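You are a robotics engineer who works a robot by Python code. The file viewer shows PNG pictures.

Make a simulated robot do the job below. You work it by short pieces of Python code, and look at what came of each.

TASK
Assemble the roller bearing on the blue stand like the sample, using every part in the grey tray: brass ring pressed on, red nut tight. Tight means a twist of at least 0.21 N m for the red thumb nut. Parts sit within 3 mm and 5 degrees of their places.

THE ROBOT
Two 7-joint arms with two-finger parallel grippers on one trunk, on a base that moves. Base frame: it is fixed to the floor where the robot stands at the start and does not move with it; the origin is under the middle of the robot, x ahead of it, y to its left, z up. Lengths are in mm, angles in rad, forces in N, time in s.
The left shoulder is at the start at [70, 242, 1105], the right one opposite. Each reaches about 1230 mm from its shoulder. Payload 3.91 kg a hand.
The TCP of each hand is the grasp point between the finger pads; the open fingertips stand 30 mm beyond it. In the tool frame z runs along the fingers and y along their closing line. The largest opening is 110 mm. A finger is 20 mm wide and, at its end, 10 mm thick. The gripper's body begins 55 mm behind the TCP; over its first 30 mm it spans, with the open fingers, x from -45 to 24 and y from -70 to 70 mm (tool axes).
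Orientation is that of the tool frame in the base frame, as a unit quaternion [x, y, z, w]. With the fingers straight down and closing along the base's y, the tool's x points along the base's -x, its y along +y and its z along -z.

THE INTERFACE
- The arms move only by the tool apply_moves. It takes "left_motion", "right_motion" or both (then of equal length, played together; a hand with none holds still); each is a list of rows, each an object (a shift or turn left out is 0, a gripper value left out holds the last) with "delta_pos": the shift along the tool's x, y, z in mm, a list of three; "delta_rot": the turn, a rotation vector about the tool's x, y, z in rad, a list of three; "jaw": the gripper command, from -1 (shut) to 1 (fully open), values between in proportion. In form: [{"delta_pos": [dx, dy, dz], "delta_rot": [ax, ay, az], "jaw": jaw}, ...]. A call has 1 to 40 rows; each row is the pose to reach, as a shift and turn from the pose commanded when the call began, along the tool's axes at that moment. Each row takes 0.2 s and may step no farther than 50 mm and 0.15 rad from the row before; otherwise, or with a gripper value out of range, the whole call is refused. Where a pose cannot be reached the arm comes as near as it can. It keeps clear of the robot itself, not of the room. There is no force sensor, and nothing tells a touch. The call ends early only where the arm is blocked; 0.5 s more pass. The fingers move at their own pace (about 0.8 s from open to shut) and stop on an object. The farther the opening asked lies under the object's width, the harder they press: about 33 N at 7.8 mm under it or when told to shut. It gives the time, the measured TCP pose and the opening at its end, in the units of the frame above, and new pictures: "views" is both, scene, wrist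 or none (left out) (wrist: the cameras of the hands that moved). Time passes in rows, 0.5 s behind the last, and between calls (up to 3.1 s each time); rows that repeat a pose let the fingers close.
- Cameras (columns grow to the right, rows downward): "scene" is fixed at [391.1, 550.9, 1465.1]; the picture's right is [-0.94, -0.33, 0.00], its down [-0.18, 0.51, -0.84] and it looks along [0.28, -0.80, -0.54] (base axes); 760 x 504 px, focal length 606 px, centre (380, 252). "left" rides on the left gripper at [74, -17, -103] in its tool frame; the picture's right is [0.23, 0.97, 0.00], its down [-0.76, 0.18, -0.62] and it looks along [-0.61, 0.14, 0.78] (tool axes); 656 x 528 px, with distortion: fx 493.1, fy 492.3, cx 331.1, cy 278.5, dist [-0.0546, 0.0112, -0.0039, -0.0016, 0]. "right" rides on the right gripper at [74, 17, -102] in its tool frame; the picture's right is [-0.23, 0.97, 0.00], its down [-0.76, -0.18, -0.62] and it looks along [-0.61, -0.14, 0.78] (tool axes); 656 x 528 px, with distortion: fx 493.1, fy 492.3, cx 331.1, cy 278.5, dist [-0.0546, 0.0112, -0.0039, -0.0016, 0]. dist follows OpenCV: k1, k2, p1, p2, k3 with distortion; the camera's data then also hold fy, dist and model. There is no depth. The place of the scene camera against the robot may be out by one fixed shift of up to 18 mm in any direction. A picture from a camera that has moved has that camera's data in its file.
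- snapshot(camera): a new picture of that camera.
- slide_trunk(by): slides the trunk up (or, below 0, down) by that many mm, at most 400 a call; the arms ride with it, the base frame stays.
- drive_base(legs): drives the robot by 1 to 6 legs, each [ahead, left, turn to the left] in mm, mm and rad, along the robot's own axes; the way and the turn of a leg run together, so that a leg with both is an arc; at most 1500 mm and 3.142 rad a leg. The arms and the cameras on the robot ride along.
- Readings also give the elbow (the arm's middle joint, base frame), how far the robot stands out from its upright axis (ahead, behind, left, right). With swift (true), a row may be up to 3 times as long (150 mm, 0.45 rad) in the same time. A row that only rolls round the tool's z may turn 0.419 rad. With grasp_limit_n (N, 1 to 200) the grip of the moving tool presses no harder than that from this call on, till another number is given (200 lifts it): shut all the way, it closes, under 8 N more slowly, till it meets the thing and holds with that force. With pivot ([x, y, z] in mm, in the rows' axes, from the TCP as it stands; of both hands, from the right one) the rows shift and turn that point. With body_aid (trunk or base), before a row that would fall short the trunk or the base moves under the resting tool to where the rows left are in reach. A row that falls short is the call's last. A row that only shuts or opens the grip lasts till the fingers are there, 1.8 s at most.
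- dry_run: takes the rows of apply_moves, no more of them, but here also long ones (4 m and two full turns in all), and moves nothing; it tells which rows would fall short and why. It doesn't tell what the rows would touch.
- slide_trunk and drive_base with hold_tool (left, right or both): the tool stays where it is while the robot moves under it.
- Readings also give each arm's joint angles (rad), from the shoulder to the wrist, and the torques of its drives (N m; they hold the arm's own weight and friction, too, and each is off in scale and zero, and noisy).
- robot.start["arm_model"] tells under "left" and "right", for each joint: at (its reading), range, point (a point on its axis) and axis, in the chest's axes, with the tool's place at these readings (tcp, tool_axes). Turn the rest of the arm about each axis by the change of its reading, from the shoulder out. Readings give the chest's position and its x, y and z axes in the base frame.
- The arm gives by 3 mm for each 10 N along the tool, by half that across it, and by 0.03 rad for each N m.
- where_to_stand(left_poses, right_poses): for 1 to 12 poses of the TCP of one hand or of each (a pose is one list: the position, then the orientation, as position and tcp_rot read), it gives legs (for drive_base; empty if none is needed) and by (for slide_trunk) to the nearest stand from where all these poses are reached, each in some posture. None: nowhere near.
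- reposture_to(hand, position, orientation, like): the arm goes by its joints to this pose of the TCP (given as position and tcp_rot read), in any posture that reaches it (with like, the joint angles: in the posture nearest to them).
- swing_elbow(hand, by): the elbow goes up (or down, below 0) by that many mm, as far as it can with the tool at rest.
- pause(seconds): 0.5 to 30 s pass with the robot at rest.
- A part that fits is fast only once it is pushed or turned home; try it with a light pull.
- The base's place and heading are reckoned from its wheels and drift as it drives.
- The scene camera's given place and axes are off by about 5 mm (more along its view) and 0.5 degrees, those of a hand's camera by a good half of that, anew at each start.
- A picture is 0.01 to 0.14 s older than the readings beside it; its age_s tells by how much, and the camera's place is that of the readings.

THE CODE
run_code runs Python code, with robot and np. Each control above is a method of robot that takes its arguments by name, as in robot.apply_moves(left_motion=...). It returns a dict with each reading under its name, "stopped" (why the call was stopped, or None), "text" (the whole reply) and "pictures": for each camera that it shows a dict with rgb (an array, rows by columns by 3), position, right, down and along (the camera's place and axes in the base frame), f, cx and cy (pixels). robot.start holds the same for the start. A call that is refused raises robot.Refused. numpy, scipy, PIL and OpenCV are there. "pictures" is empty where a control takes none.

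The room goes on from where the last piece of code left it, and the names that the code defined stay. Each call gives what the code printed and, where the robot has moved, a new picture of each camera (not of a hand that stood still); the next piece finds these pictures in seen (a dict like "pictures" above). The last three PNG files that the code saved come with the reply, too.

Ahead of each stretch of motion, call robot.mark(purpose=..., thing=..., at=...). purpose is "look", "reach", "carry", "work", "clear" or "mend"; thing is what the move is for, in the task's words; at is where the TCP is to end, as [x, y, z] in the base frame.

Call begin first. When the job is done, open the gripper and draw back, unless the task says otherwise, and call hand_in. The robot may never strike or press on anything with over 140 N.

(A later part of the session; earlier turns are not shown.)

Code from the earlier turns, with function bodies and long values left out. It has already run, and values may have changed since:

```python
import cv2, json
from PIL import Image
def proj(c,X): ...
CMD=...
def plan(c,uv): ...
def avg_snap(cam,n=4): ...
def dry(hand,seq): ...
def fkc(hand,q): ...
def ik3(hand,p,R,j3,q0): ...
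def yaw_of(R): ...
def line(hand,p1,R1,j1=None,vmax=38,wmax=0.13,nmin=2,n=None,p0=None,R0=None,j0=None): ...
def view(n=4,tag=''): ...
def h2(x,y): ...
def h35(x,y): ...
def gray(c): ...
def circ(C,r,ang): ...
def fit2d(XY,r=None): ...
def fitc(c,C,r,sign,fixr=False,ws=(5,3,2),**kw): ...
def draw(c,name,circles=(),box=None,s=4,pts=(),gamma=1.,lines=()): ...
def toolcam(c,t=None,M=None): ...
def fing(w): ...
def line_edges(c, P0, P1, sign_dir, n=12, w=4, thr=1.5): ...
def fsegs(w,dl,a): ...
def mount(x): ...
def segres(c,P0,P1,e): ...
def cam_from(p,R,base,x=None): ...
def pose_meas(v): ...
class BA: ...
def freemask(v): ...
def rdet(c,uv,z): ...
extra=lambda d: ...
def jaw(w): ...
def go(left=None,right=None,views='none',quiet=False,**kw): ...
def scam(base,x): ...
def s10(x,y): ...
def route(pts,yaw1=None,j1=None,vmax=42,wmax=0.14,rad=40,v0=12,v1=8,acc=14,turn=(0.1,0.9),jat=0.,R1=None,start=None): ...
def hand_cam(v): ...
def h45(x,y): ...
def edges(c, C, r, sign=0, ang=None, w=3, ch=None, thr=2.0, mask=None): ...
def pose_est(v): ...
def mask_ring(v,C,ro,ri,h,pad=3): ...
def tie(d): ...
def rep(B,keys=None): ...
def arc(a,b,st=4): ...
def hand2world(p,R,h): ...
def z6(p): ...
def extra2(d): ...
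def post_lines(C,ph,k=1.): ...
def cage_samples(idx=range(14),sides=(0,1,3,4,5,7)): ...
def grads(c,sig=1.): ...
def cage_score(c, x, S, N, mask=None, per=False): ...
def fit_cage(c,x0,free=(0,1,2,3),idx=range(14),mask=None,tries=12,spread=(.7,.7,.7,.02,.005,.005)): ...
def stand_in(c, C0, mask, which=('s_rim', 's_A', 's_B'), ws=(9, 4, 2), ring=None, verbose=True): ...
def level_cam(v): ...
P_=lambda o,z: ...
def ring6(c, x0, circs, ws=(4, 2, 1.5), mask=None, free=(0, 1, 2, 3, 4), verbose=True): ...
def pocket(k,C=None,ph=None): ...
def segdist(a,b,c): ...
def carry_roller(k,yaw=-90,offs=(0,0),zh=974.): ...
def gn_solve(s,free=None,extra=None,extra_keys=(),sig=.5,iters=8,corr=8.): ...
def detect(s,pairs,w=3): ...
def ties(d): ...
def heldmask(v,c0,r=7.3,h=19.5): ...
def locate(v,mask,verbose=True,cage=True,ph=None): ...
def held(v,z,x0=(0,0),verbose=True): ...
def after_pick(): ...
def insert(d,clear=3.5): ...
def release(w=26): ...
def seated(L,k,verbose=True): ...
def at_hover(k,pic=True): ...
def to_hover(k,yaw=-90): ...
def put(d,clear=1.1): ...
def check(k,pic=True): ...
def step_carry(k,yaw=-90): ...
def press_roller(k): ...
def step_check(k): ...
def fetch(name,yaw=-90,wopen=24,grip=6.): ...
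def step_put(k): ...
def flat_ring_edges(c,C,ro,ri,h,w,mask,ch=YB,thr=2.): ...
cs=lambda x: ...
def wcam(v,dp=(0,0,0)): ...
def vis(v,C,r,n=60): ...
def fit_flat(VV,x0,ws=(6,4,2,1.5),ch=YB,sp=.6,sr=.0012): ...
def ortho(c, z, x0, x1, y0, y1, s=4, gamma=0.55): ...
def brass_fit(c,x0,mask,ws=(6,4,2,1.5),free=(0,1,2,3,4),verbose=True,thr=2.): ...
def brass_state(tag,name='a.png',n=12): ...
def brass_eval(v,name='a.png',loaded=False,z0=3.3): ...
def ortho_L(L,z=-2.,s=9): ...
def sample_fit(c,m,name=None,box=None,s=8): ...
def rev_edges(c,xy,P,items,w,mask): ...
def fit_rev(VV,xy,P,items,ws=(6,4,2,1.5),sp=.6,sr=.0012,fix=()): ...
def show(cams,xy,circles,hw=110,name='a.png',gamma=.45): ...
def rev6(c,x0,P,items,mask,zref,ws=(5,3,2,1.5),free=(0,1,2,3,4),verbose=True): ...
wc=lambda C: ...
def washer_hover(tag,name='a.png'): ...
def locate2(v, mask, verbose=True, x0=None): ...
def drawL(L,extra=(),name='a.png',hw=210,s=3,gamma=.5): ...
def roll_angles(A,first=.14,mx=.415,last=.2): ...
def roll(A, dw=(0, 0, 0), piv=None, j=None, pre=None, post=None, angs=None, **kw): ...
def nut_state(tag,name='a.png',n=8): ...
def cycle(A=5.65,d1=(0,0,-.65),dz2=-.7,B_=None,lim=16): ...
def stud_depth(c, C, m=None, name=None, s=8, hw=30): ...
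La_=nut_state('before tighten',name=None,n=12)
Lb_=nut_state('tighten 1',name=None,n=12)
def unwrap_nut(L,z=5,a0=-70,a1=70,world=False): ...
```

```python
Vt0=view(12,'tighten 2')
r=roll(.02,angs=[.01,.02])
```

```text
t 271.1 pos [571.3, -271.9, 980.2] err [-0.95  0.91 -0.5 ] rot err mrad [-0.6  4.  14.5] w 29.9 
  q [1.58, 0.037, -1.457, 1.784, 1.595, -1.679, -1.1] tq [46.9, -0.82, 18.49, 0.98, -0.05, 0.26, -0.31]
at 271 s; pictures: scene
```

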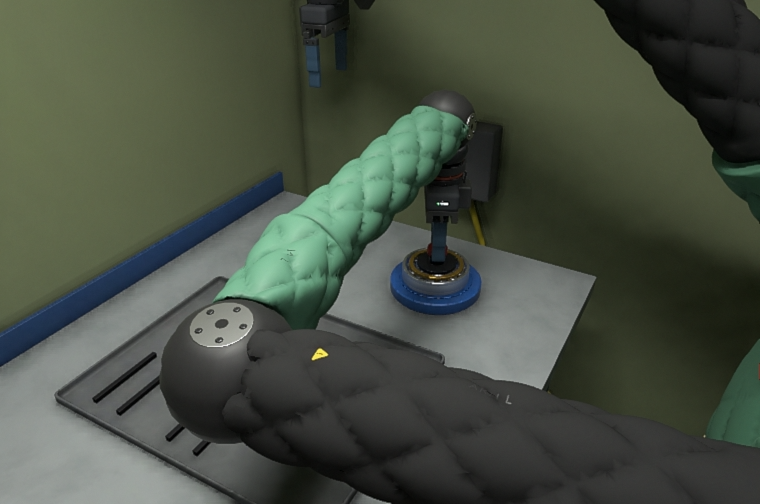

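```python
Vt1=view(12,'tighten 3')
dd=np.clip(128+(Vt1['img']-Vt0['img'])*8,0,255).astype(np.uint8); Image.fromarray(cv2.resize(dd[0:300,110:540],None,fx=3,fy=3,interpolation=cv2.INTER_CUBIC)).save('b.png')
Image.fromarray(np.vstack([draw(v,None,[],box=(255,140,395,200),s=9,gamma=.5) for v in (Vt0,Vt1)])).save('a.png')
```

```text
at 271 s; pictures: b.png, a.png
```

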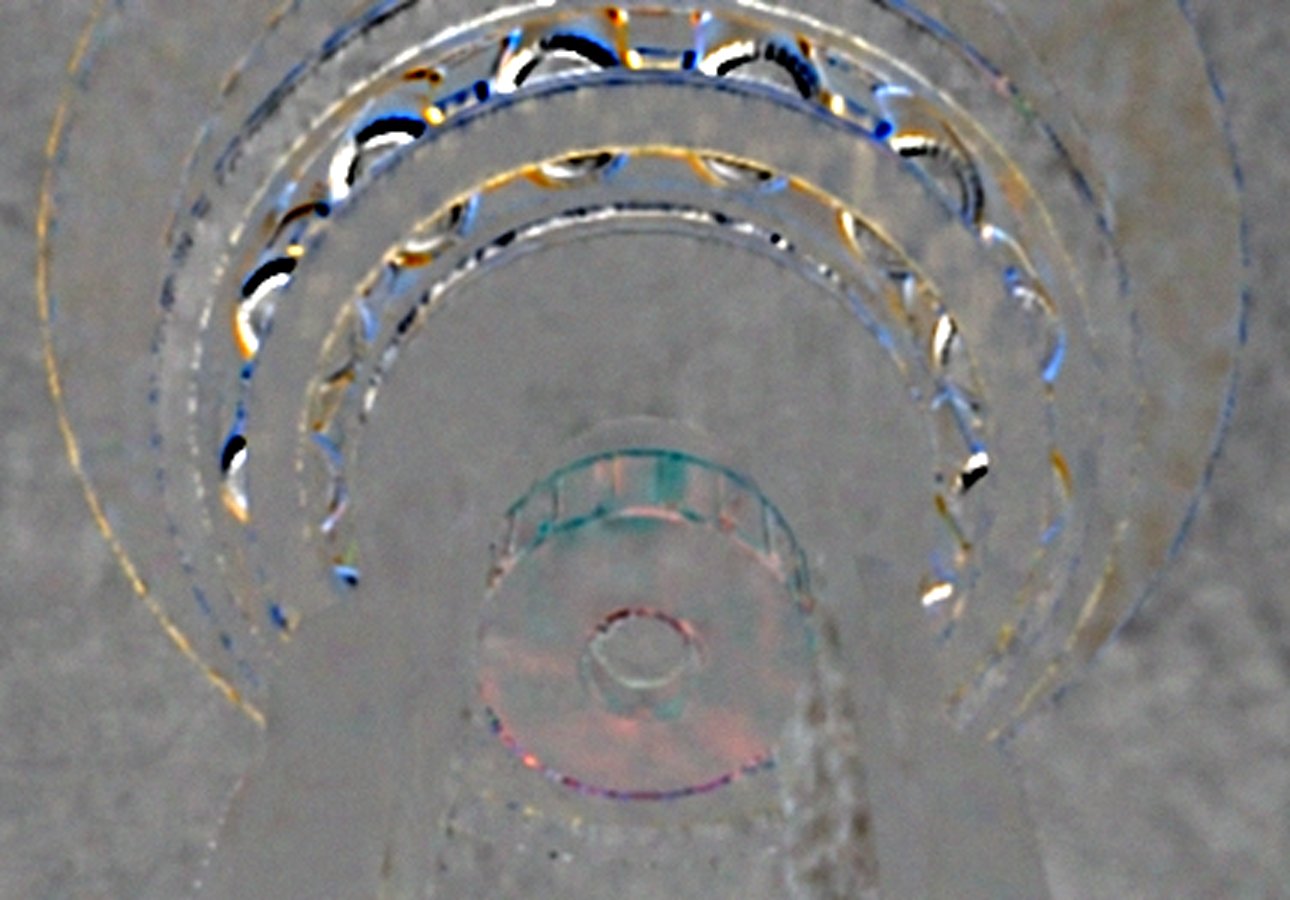

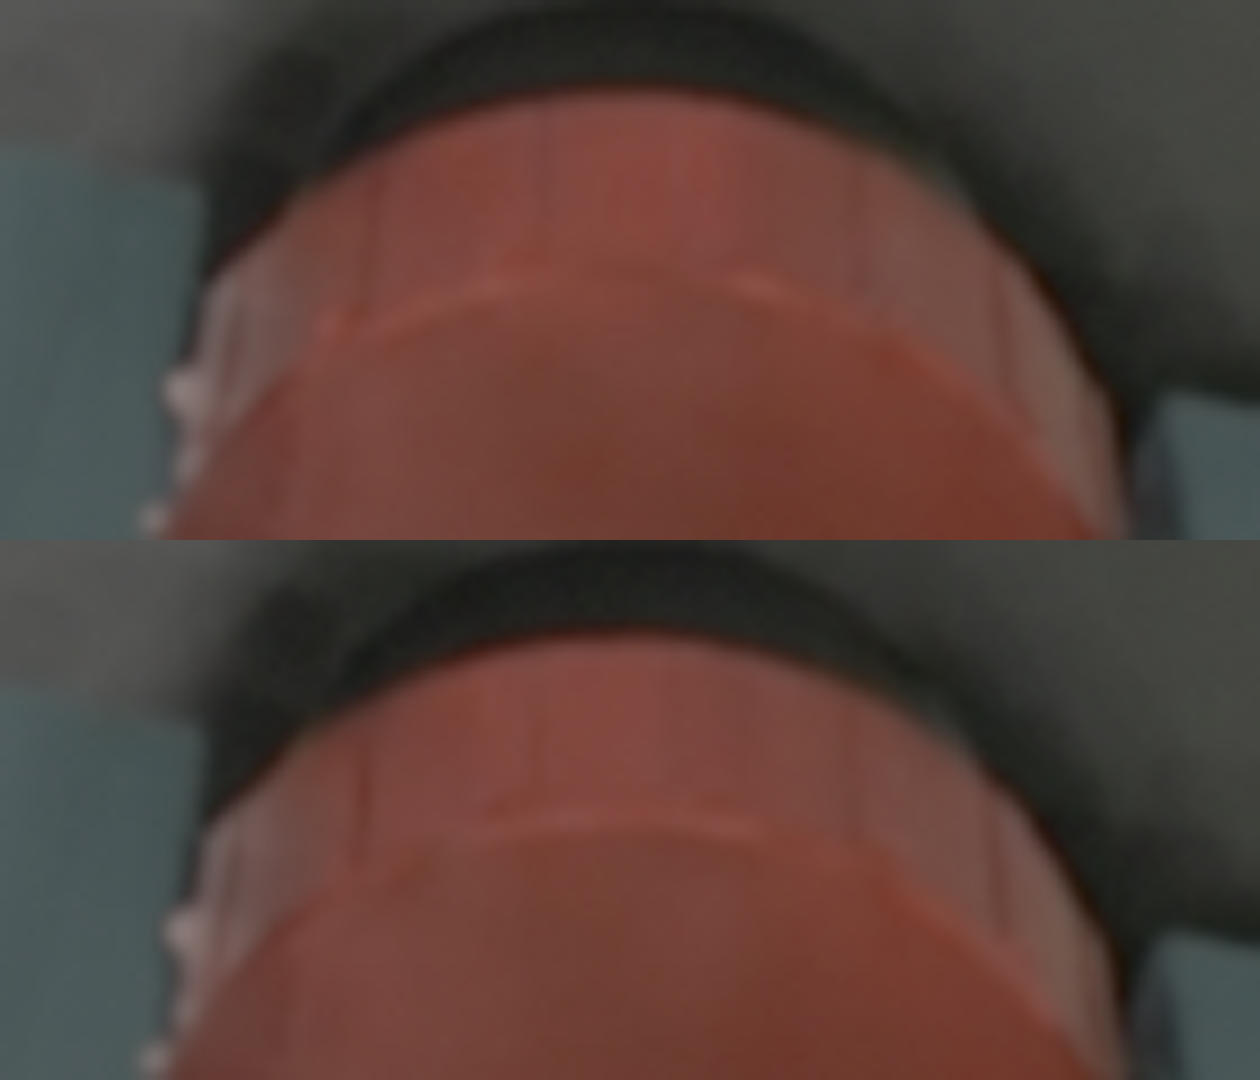

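```python
r=roll(.12,angs=[.04,.08,.12])
```

```text
t 271.9 pos [571.6, -271.9, 980.2] err [-0.65  0.91 -0.5 ] rot err mrad [ 1.8  2.2 19.6] w 30.0 
  q [1.578, 0.035, -1.456, 1.784, 1.595, -1.684, -1.216] tq [46.34, -0.48, 18.69, 1.82, -0.13, 0.15, -0.38]
at 272 s; pictures: scene, left
```

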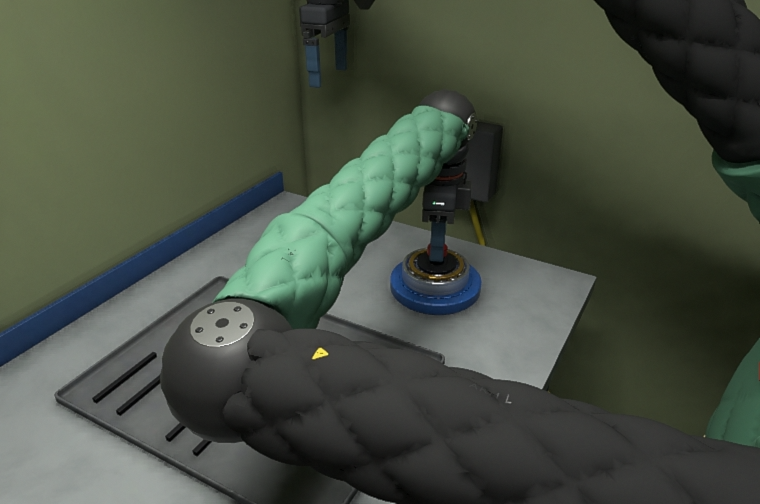

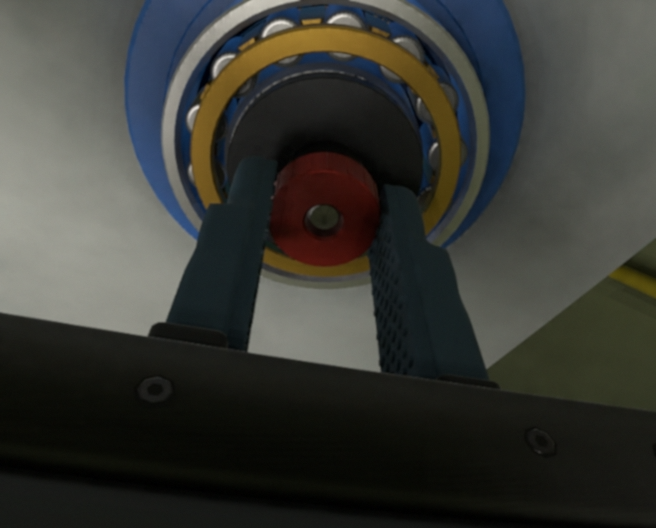

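```python
Lc_=nut_state('tighten 4',name=None,n=14); Vt2=Lc_['v']
Image.fromarray(np.vstack([draw(v,None,[],box=(255,140,395,200),s=9,gamma=.5) for v in (Vt1,Vt2)])).save('a.png')
Image.fromarray(np.vstack([draw(v,None,[],box=(180,0,470,110),s=4.4,gamma=.5) for v in (Vt1,Vt2)])).save('b.png')
```

```text
tcp [ 571.86 -271.98  980.33] tcp-cmd [-0.39  0.83 -0.37] nut in hand [  0.1   -0.06 -19.09] nut top above rings 32.93 28 27
at 272 s; pictures: a.png, b.png
```

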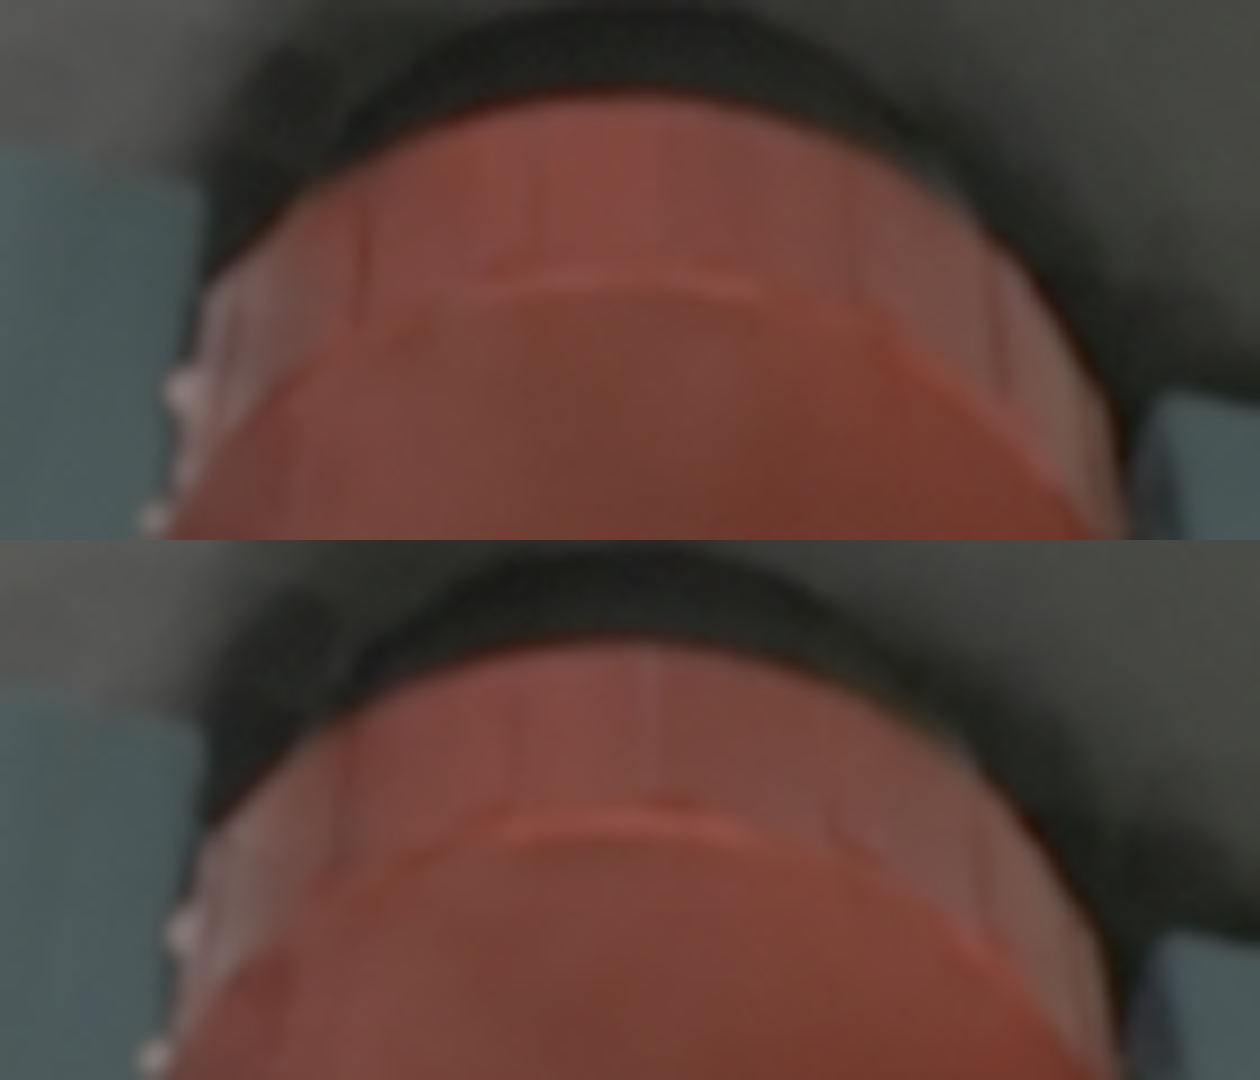

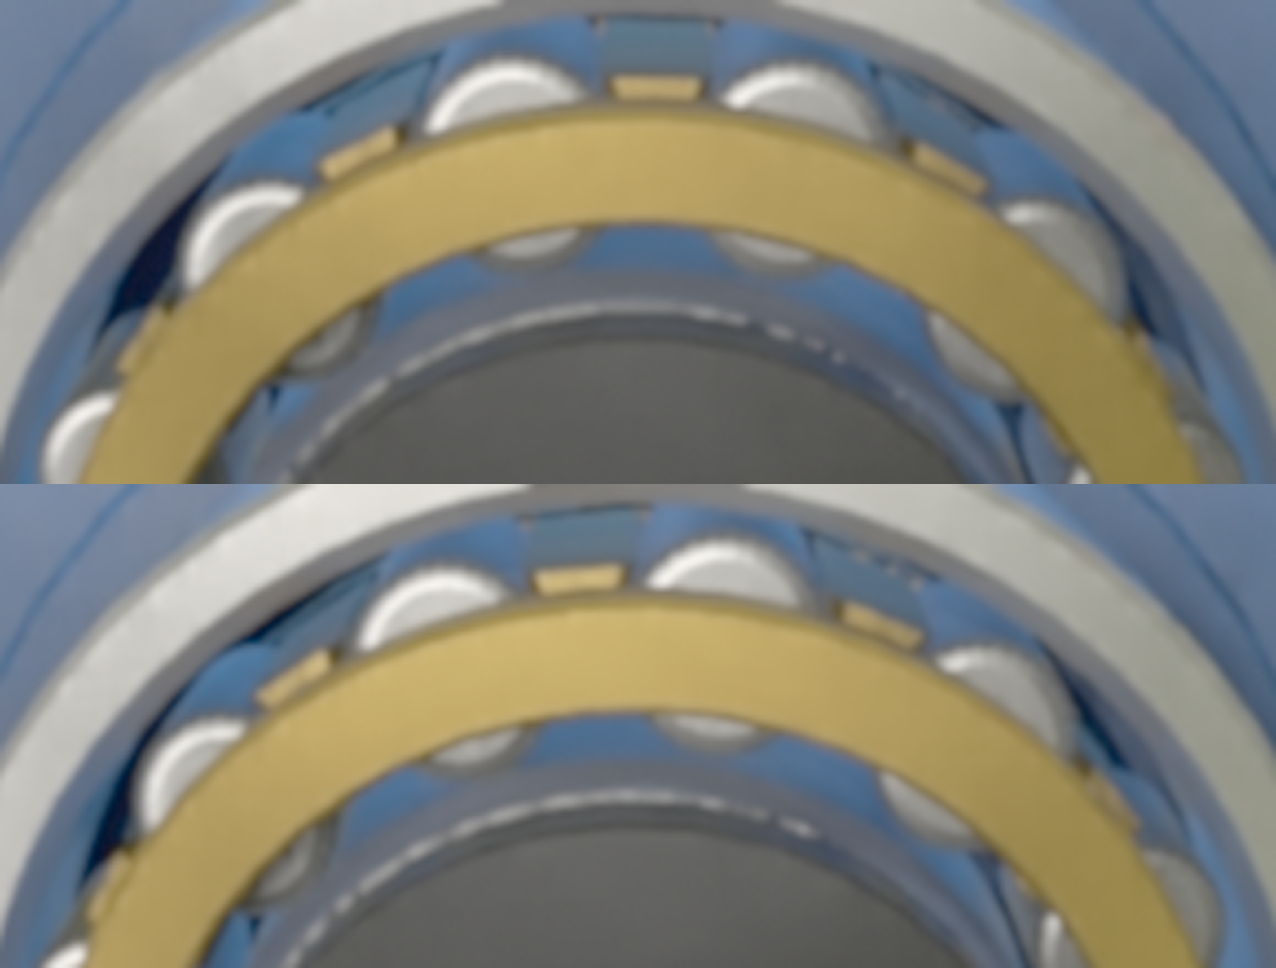

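```python
p0=CMD['left'][0].copy(); Rg=CMD['left'][1]; tg=np.array([560.,-225.,1090.])
robot.mark(purpose='clear',thing='red nut',at=tg.tolist())
path=[(p0,Rg,jaw(56))]+route([p0+[0,0,55],tg],vmax=32,rad=20,v0=8,v1=8,acc=10)
for q in path: print(q[0].round(1))
r=go(path)
```

```text
[ 572.3 -272.8  980.7]
[ 572.3 -272.8  987.9]
[ 572.3 -272.8 1004.1]
[ 571.7 -270.7 1029.1]
[ 568.1 -256.6 1053.9]
[ 563.9 -240.3 1072.7]
[ 561.2 -229.7 1084.7]
[ 560. -225. 1090.]
t 274.4 pos [558.6, -224.5, 1088.3] err [-1.4  0.5 -1.7] rot err mrad [3.7 4.3 1.4] w 56.4 
  q [1.738, 0.115, -1.388, 1.843, 1.778, -1.721, -1.225] tq [46.69, 2.13, 18.54, -2.23, 0.14, -0.01, 0.06] elb [602.3, 268.5, 1203.0]
at 274 s; pictures: scene, left
```

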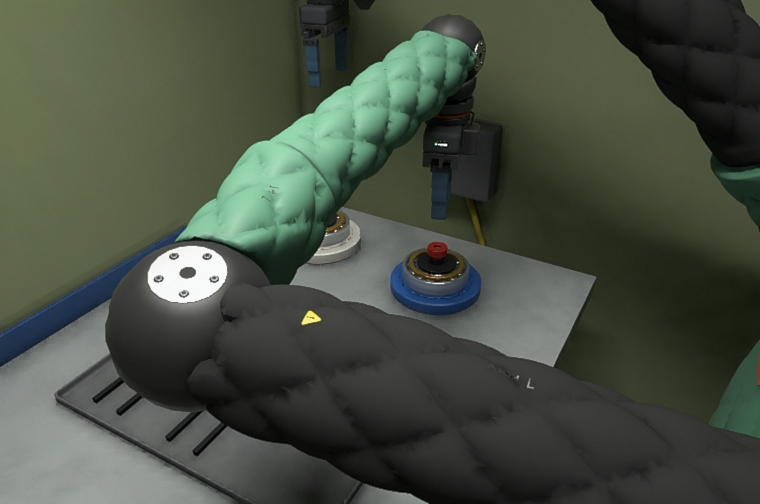

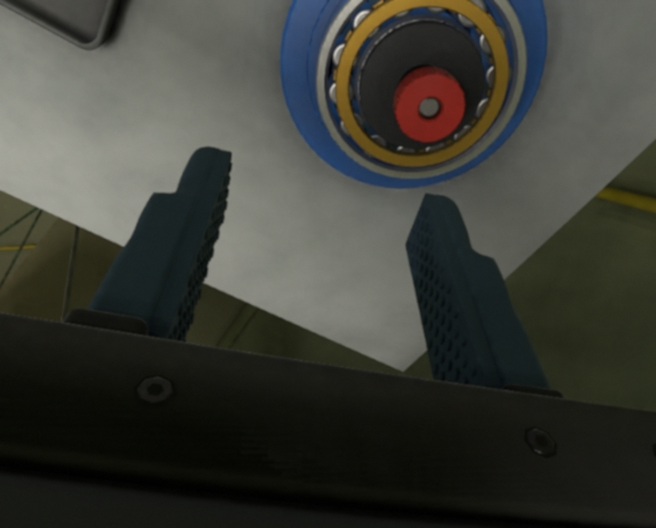

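```python
Vf=view(12,'final'); m0=freemask(Vf).copy(); Lf=locate2(Vf,m0); S=Lf['stand']
drawL(Lf,[(S+[0,0,33],16.2,2),(S+[-.4,0,5.9],32,3)],name='a.png',hw=140,s=4.4,gamma=.6)
Sf,_=avg_snap('scene',10); draw(Sf,'b.png',[],box=(255,180,500,330),s=5,gamma=.7); draw(Sf,'c.png',[],s=1.6,gamma=.7);
```

```text
tcp [ 559.41 -224.73 1089.54] tcp-cmd [-0.59  0.27 -0.46] outer off [ 1.04 -0.19] brass off [ 0.45 -0.39] [59, 26, 65, 73, 42]
at 274 s; pictures: a.png, b.png, c.png
```

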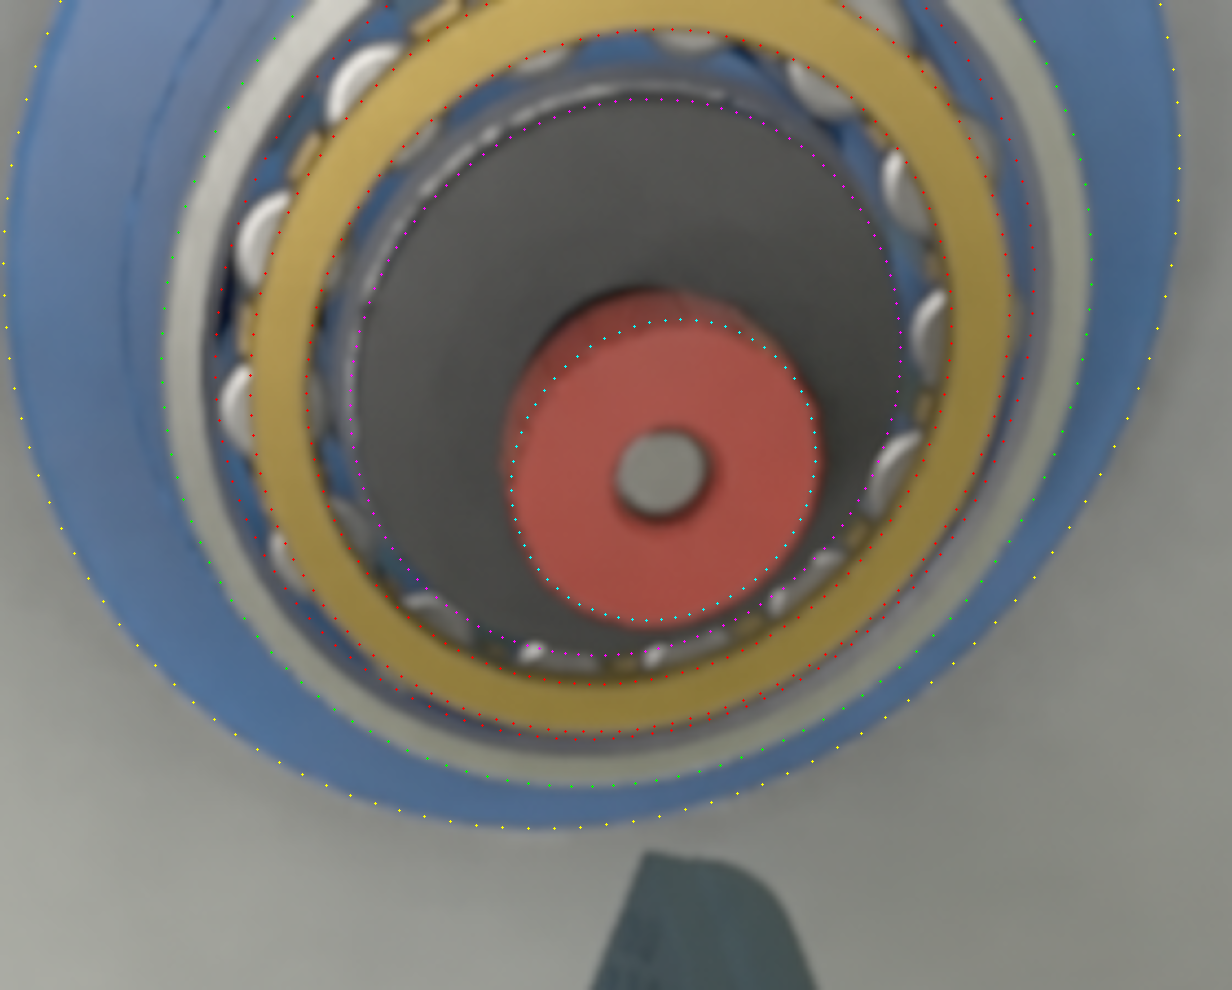

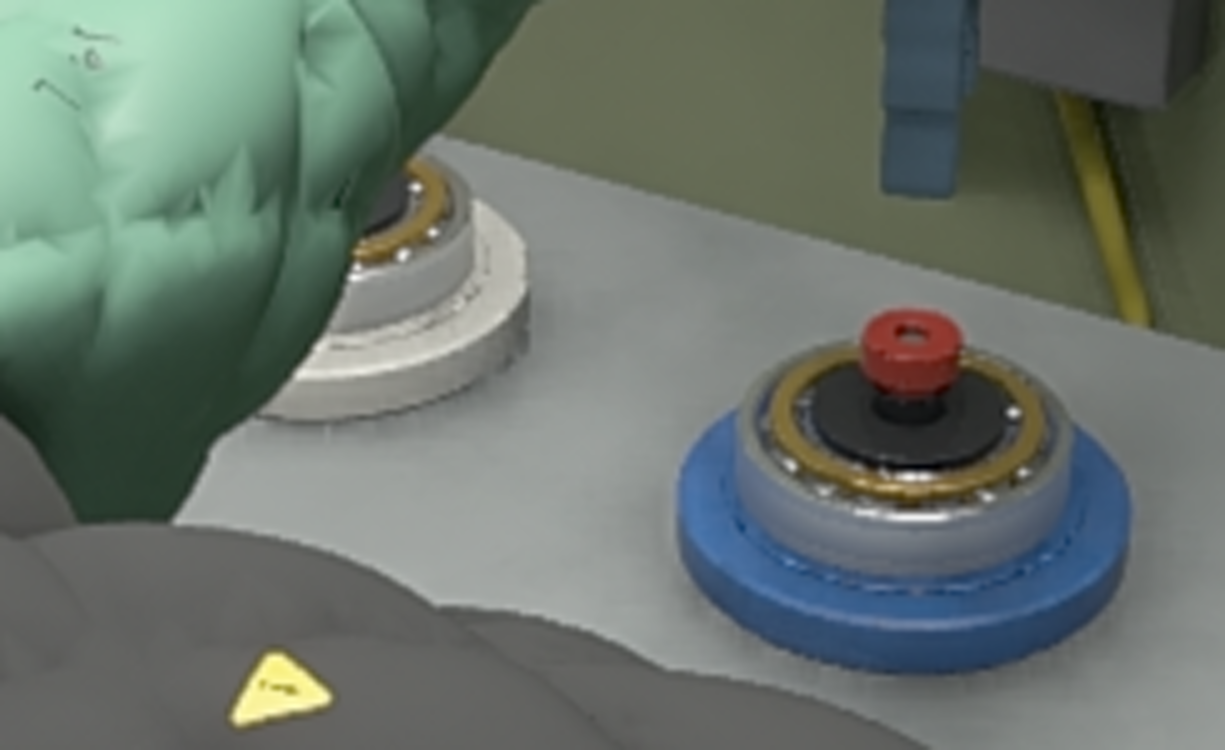

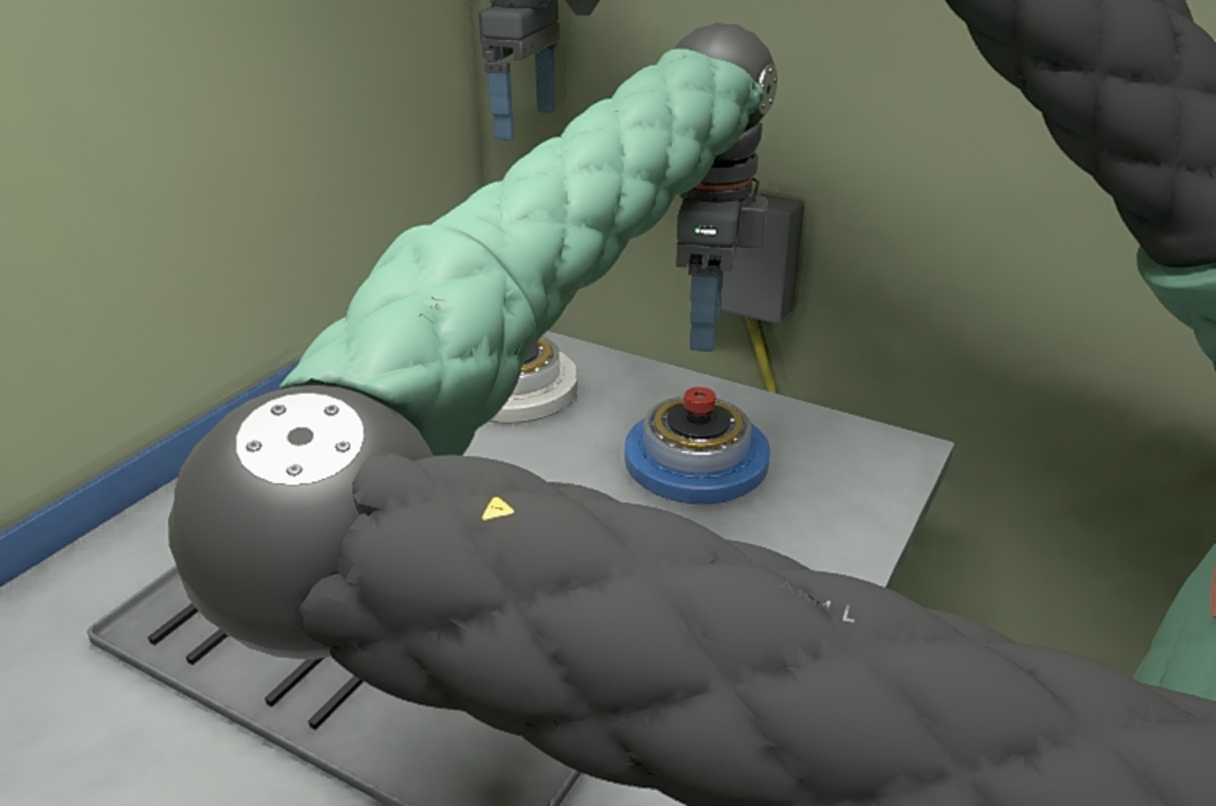

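Request:
hand_in()

```text
Handed in.
```

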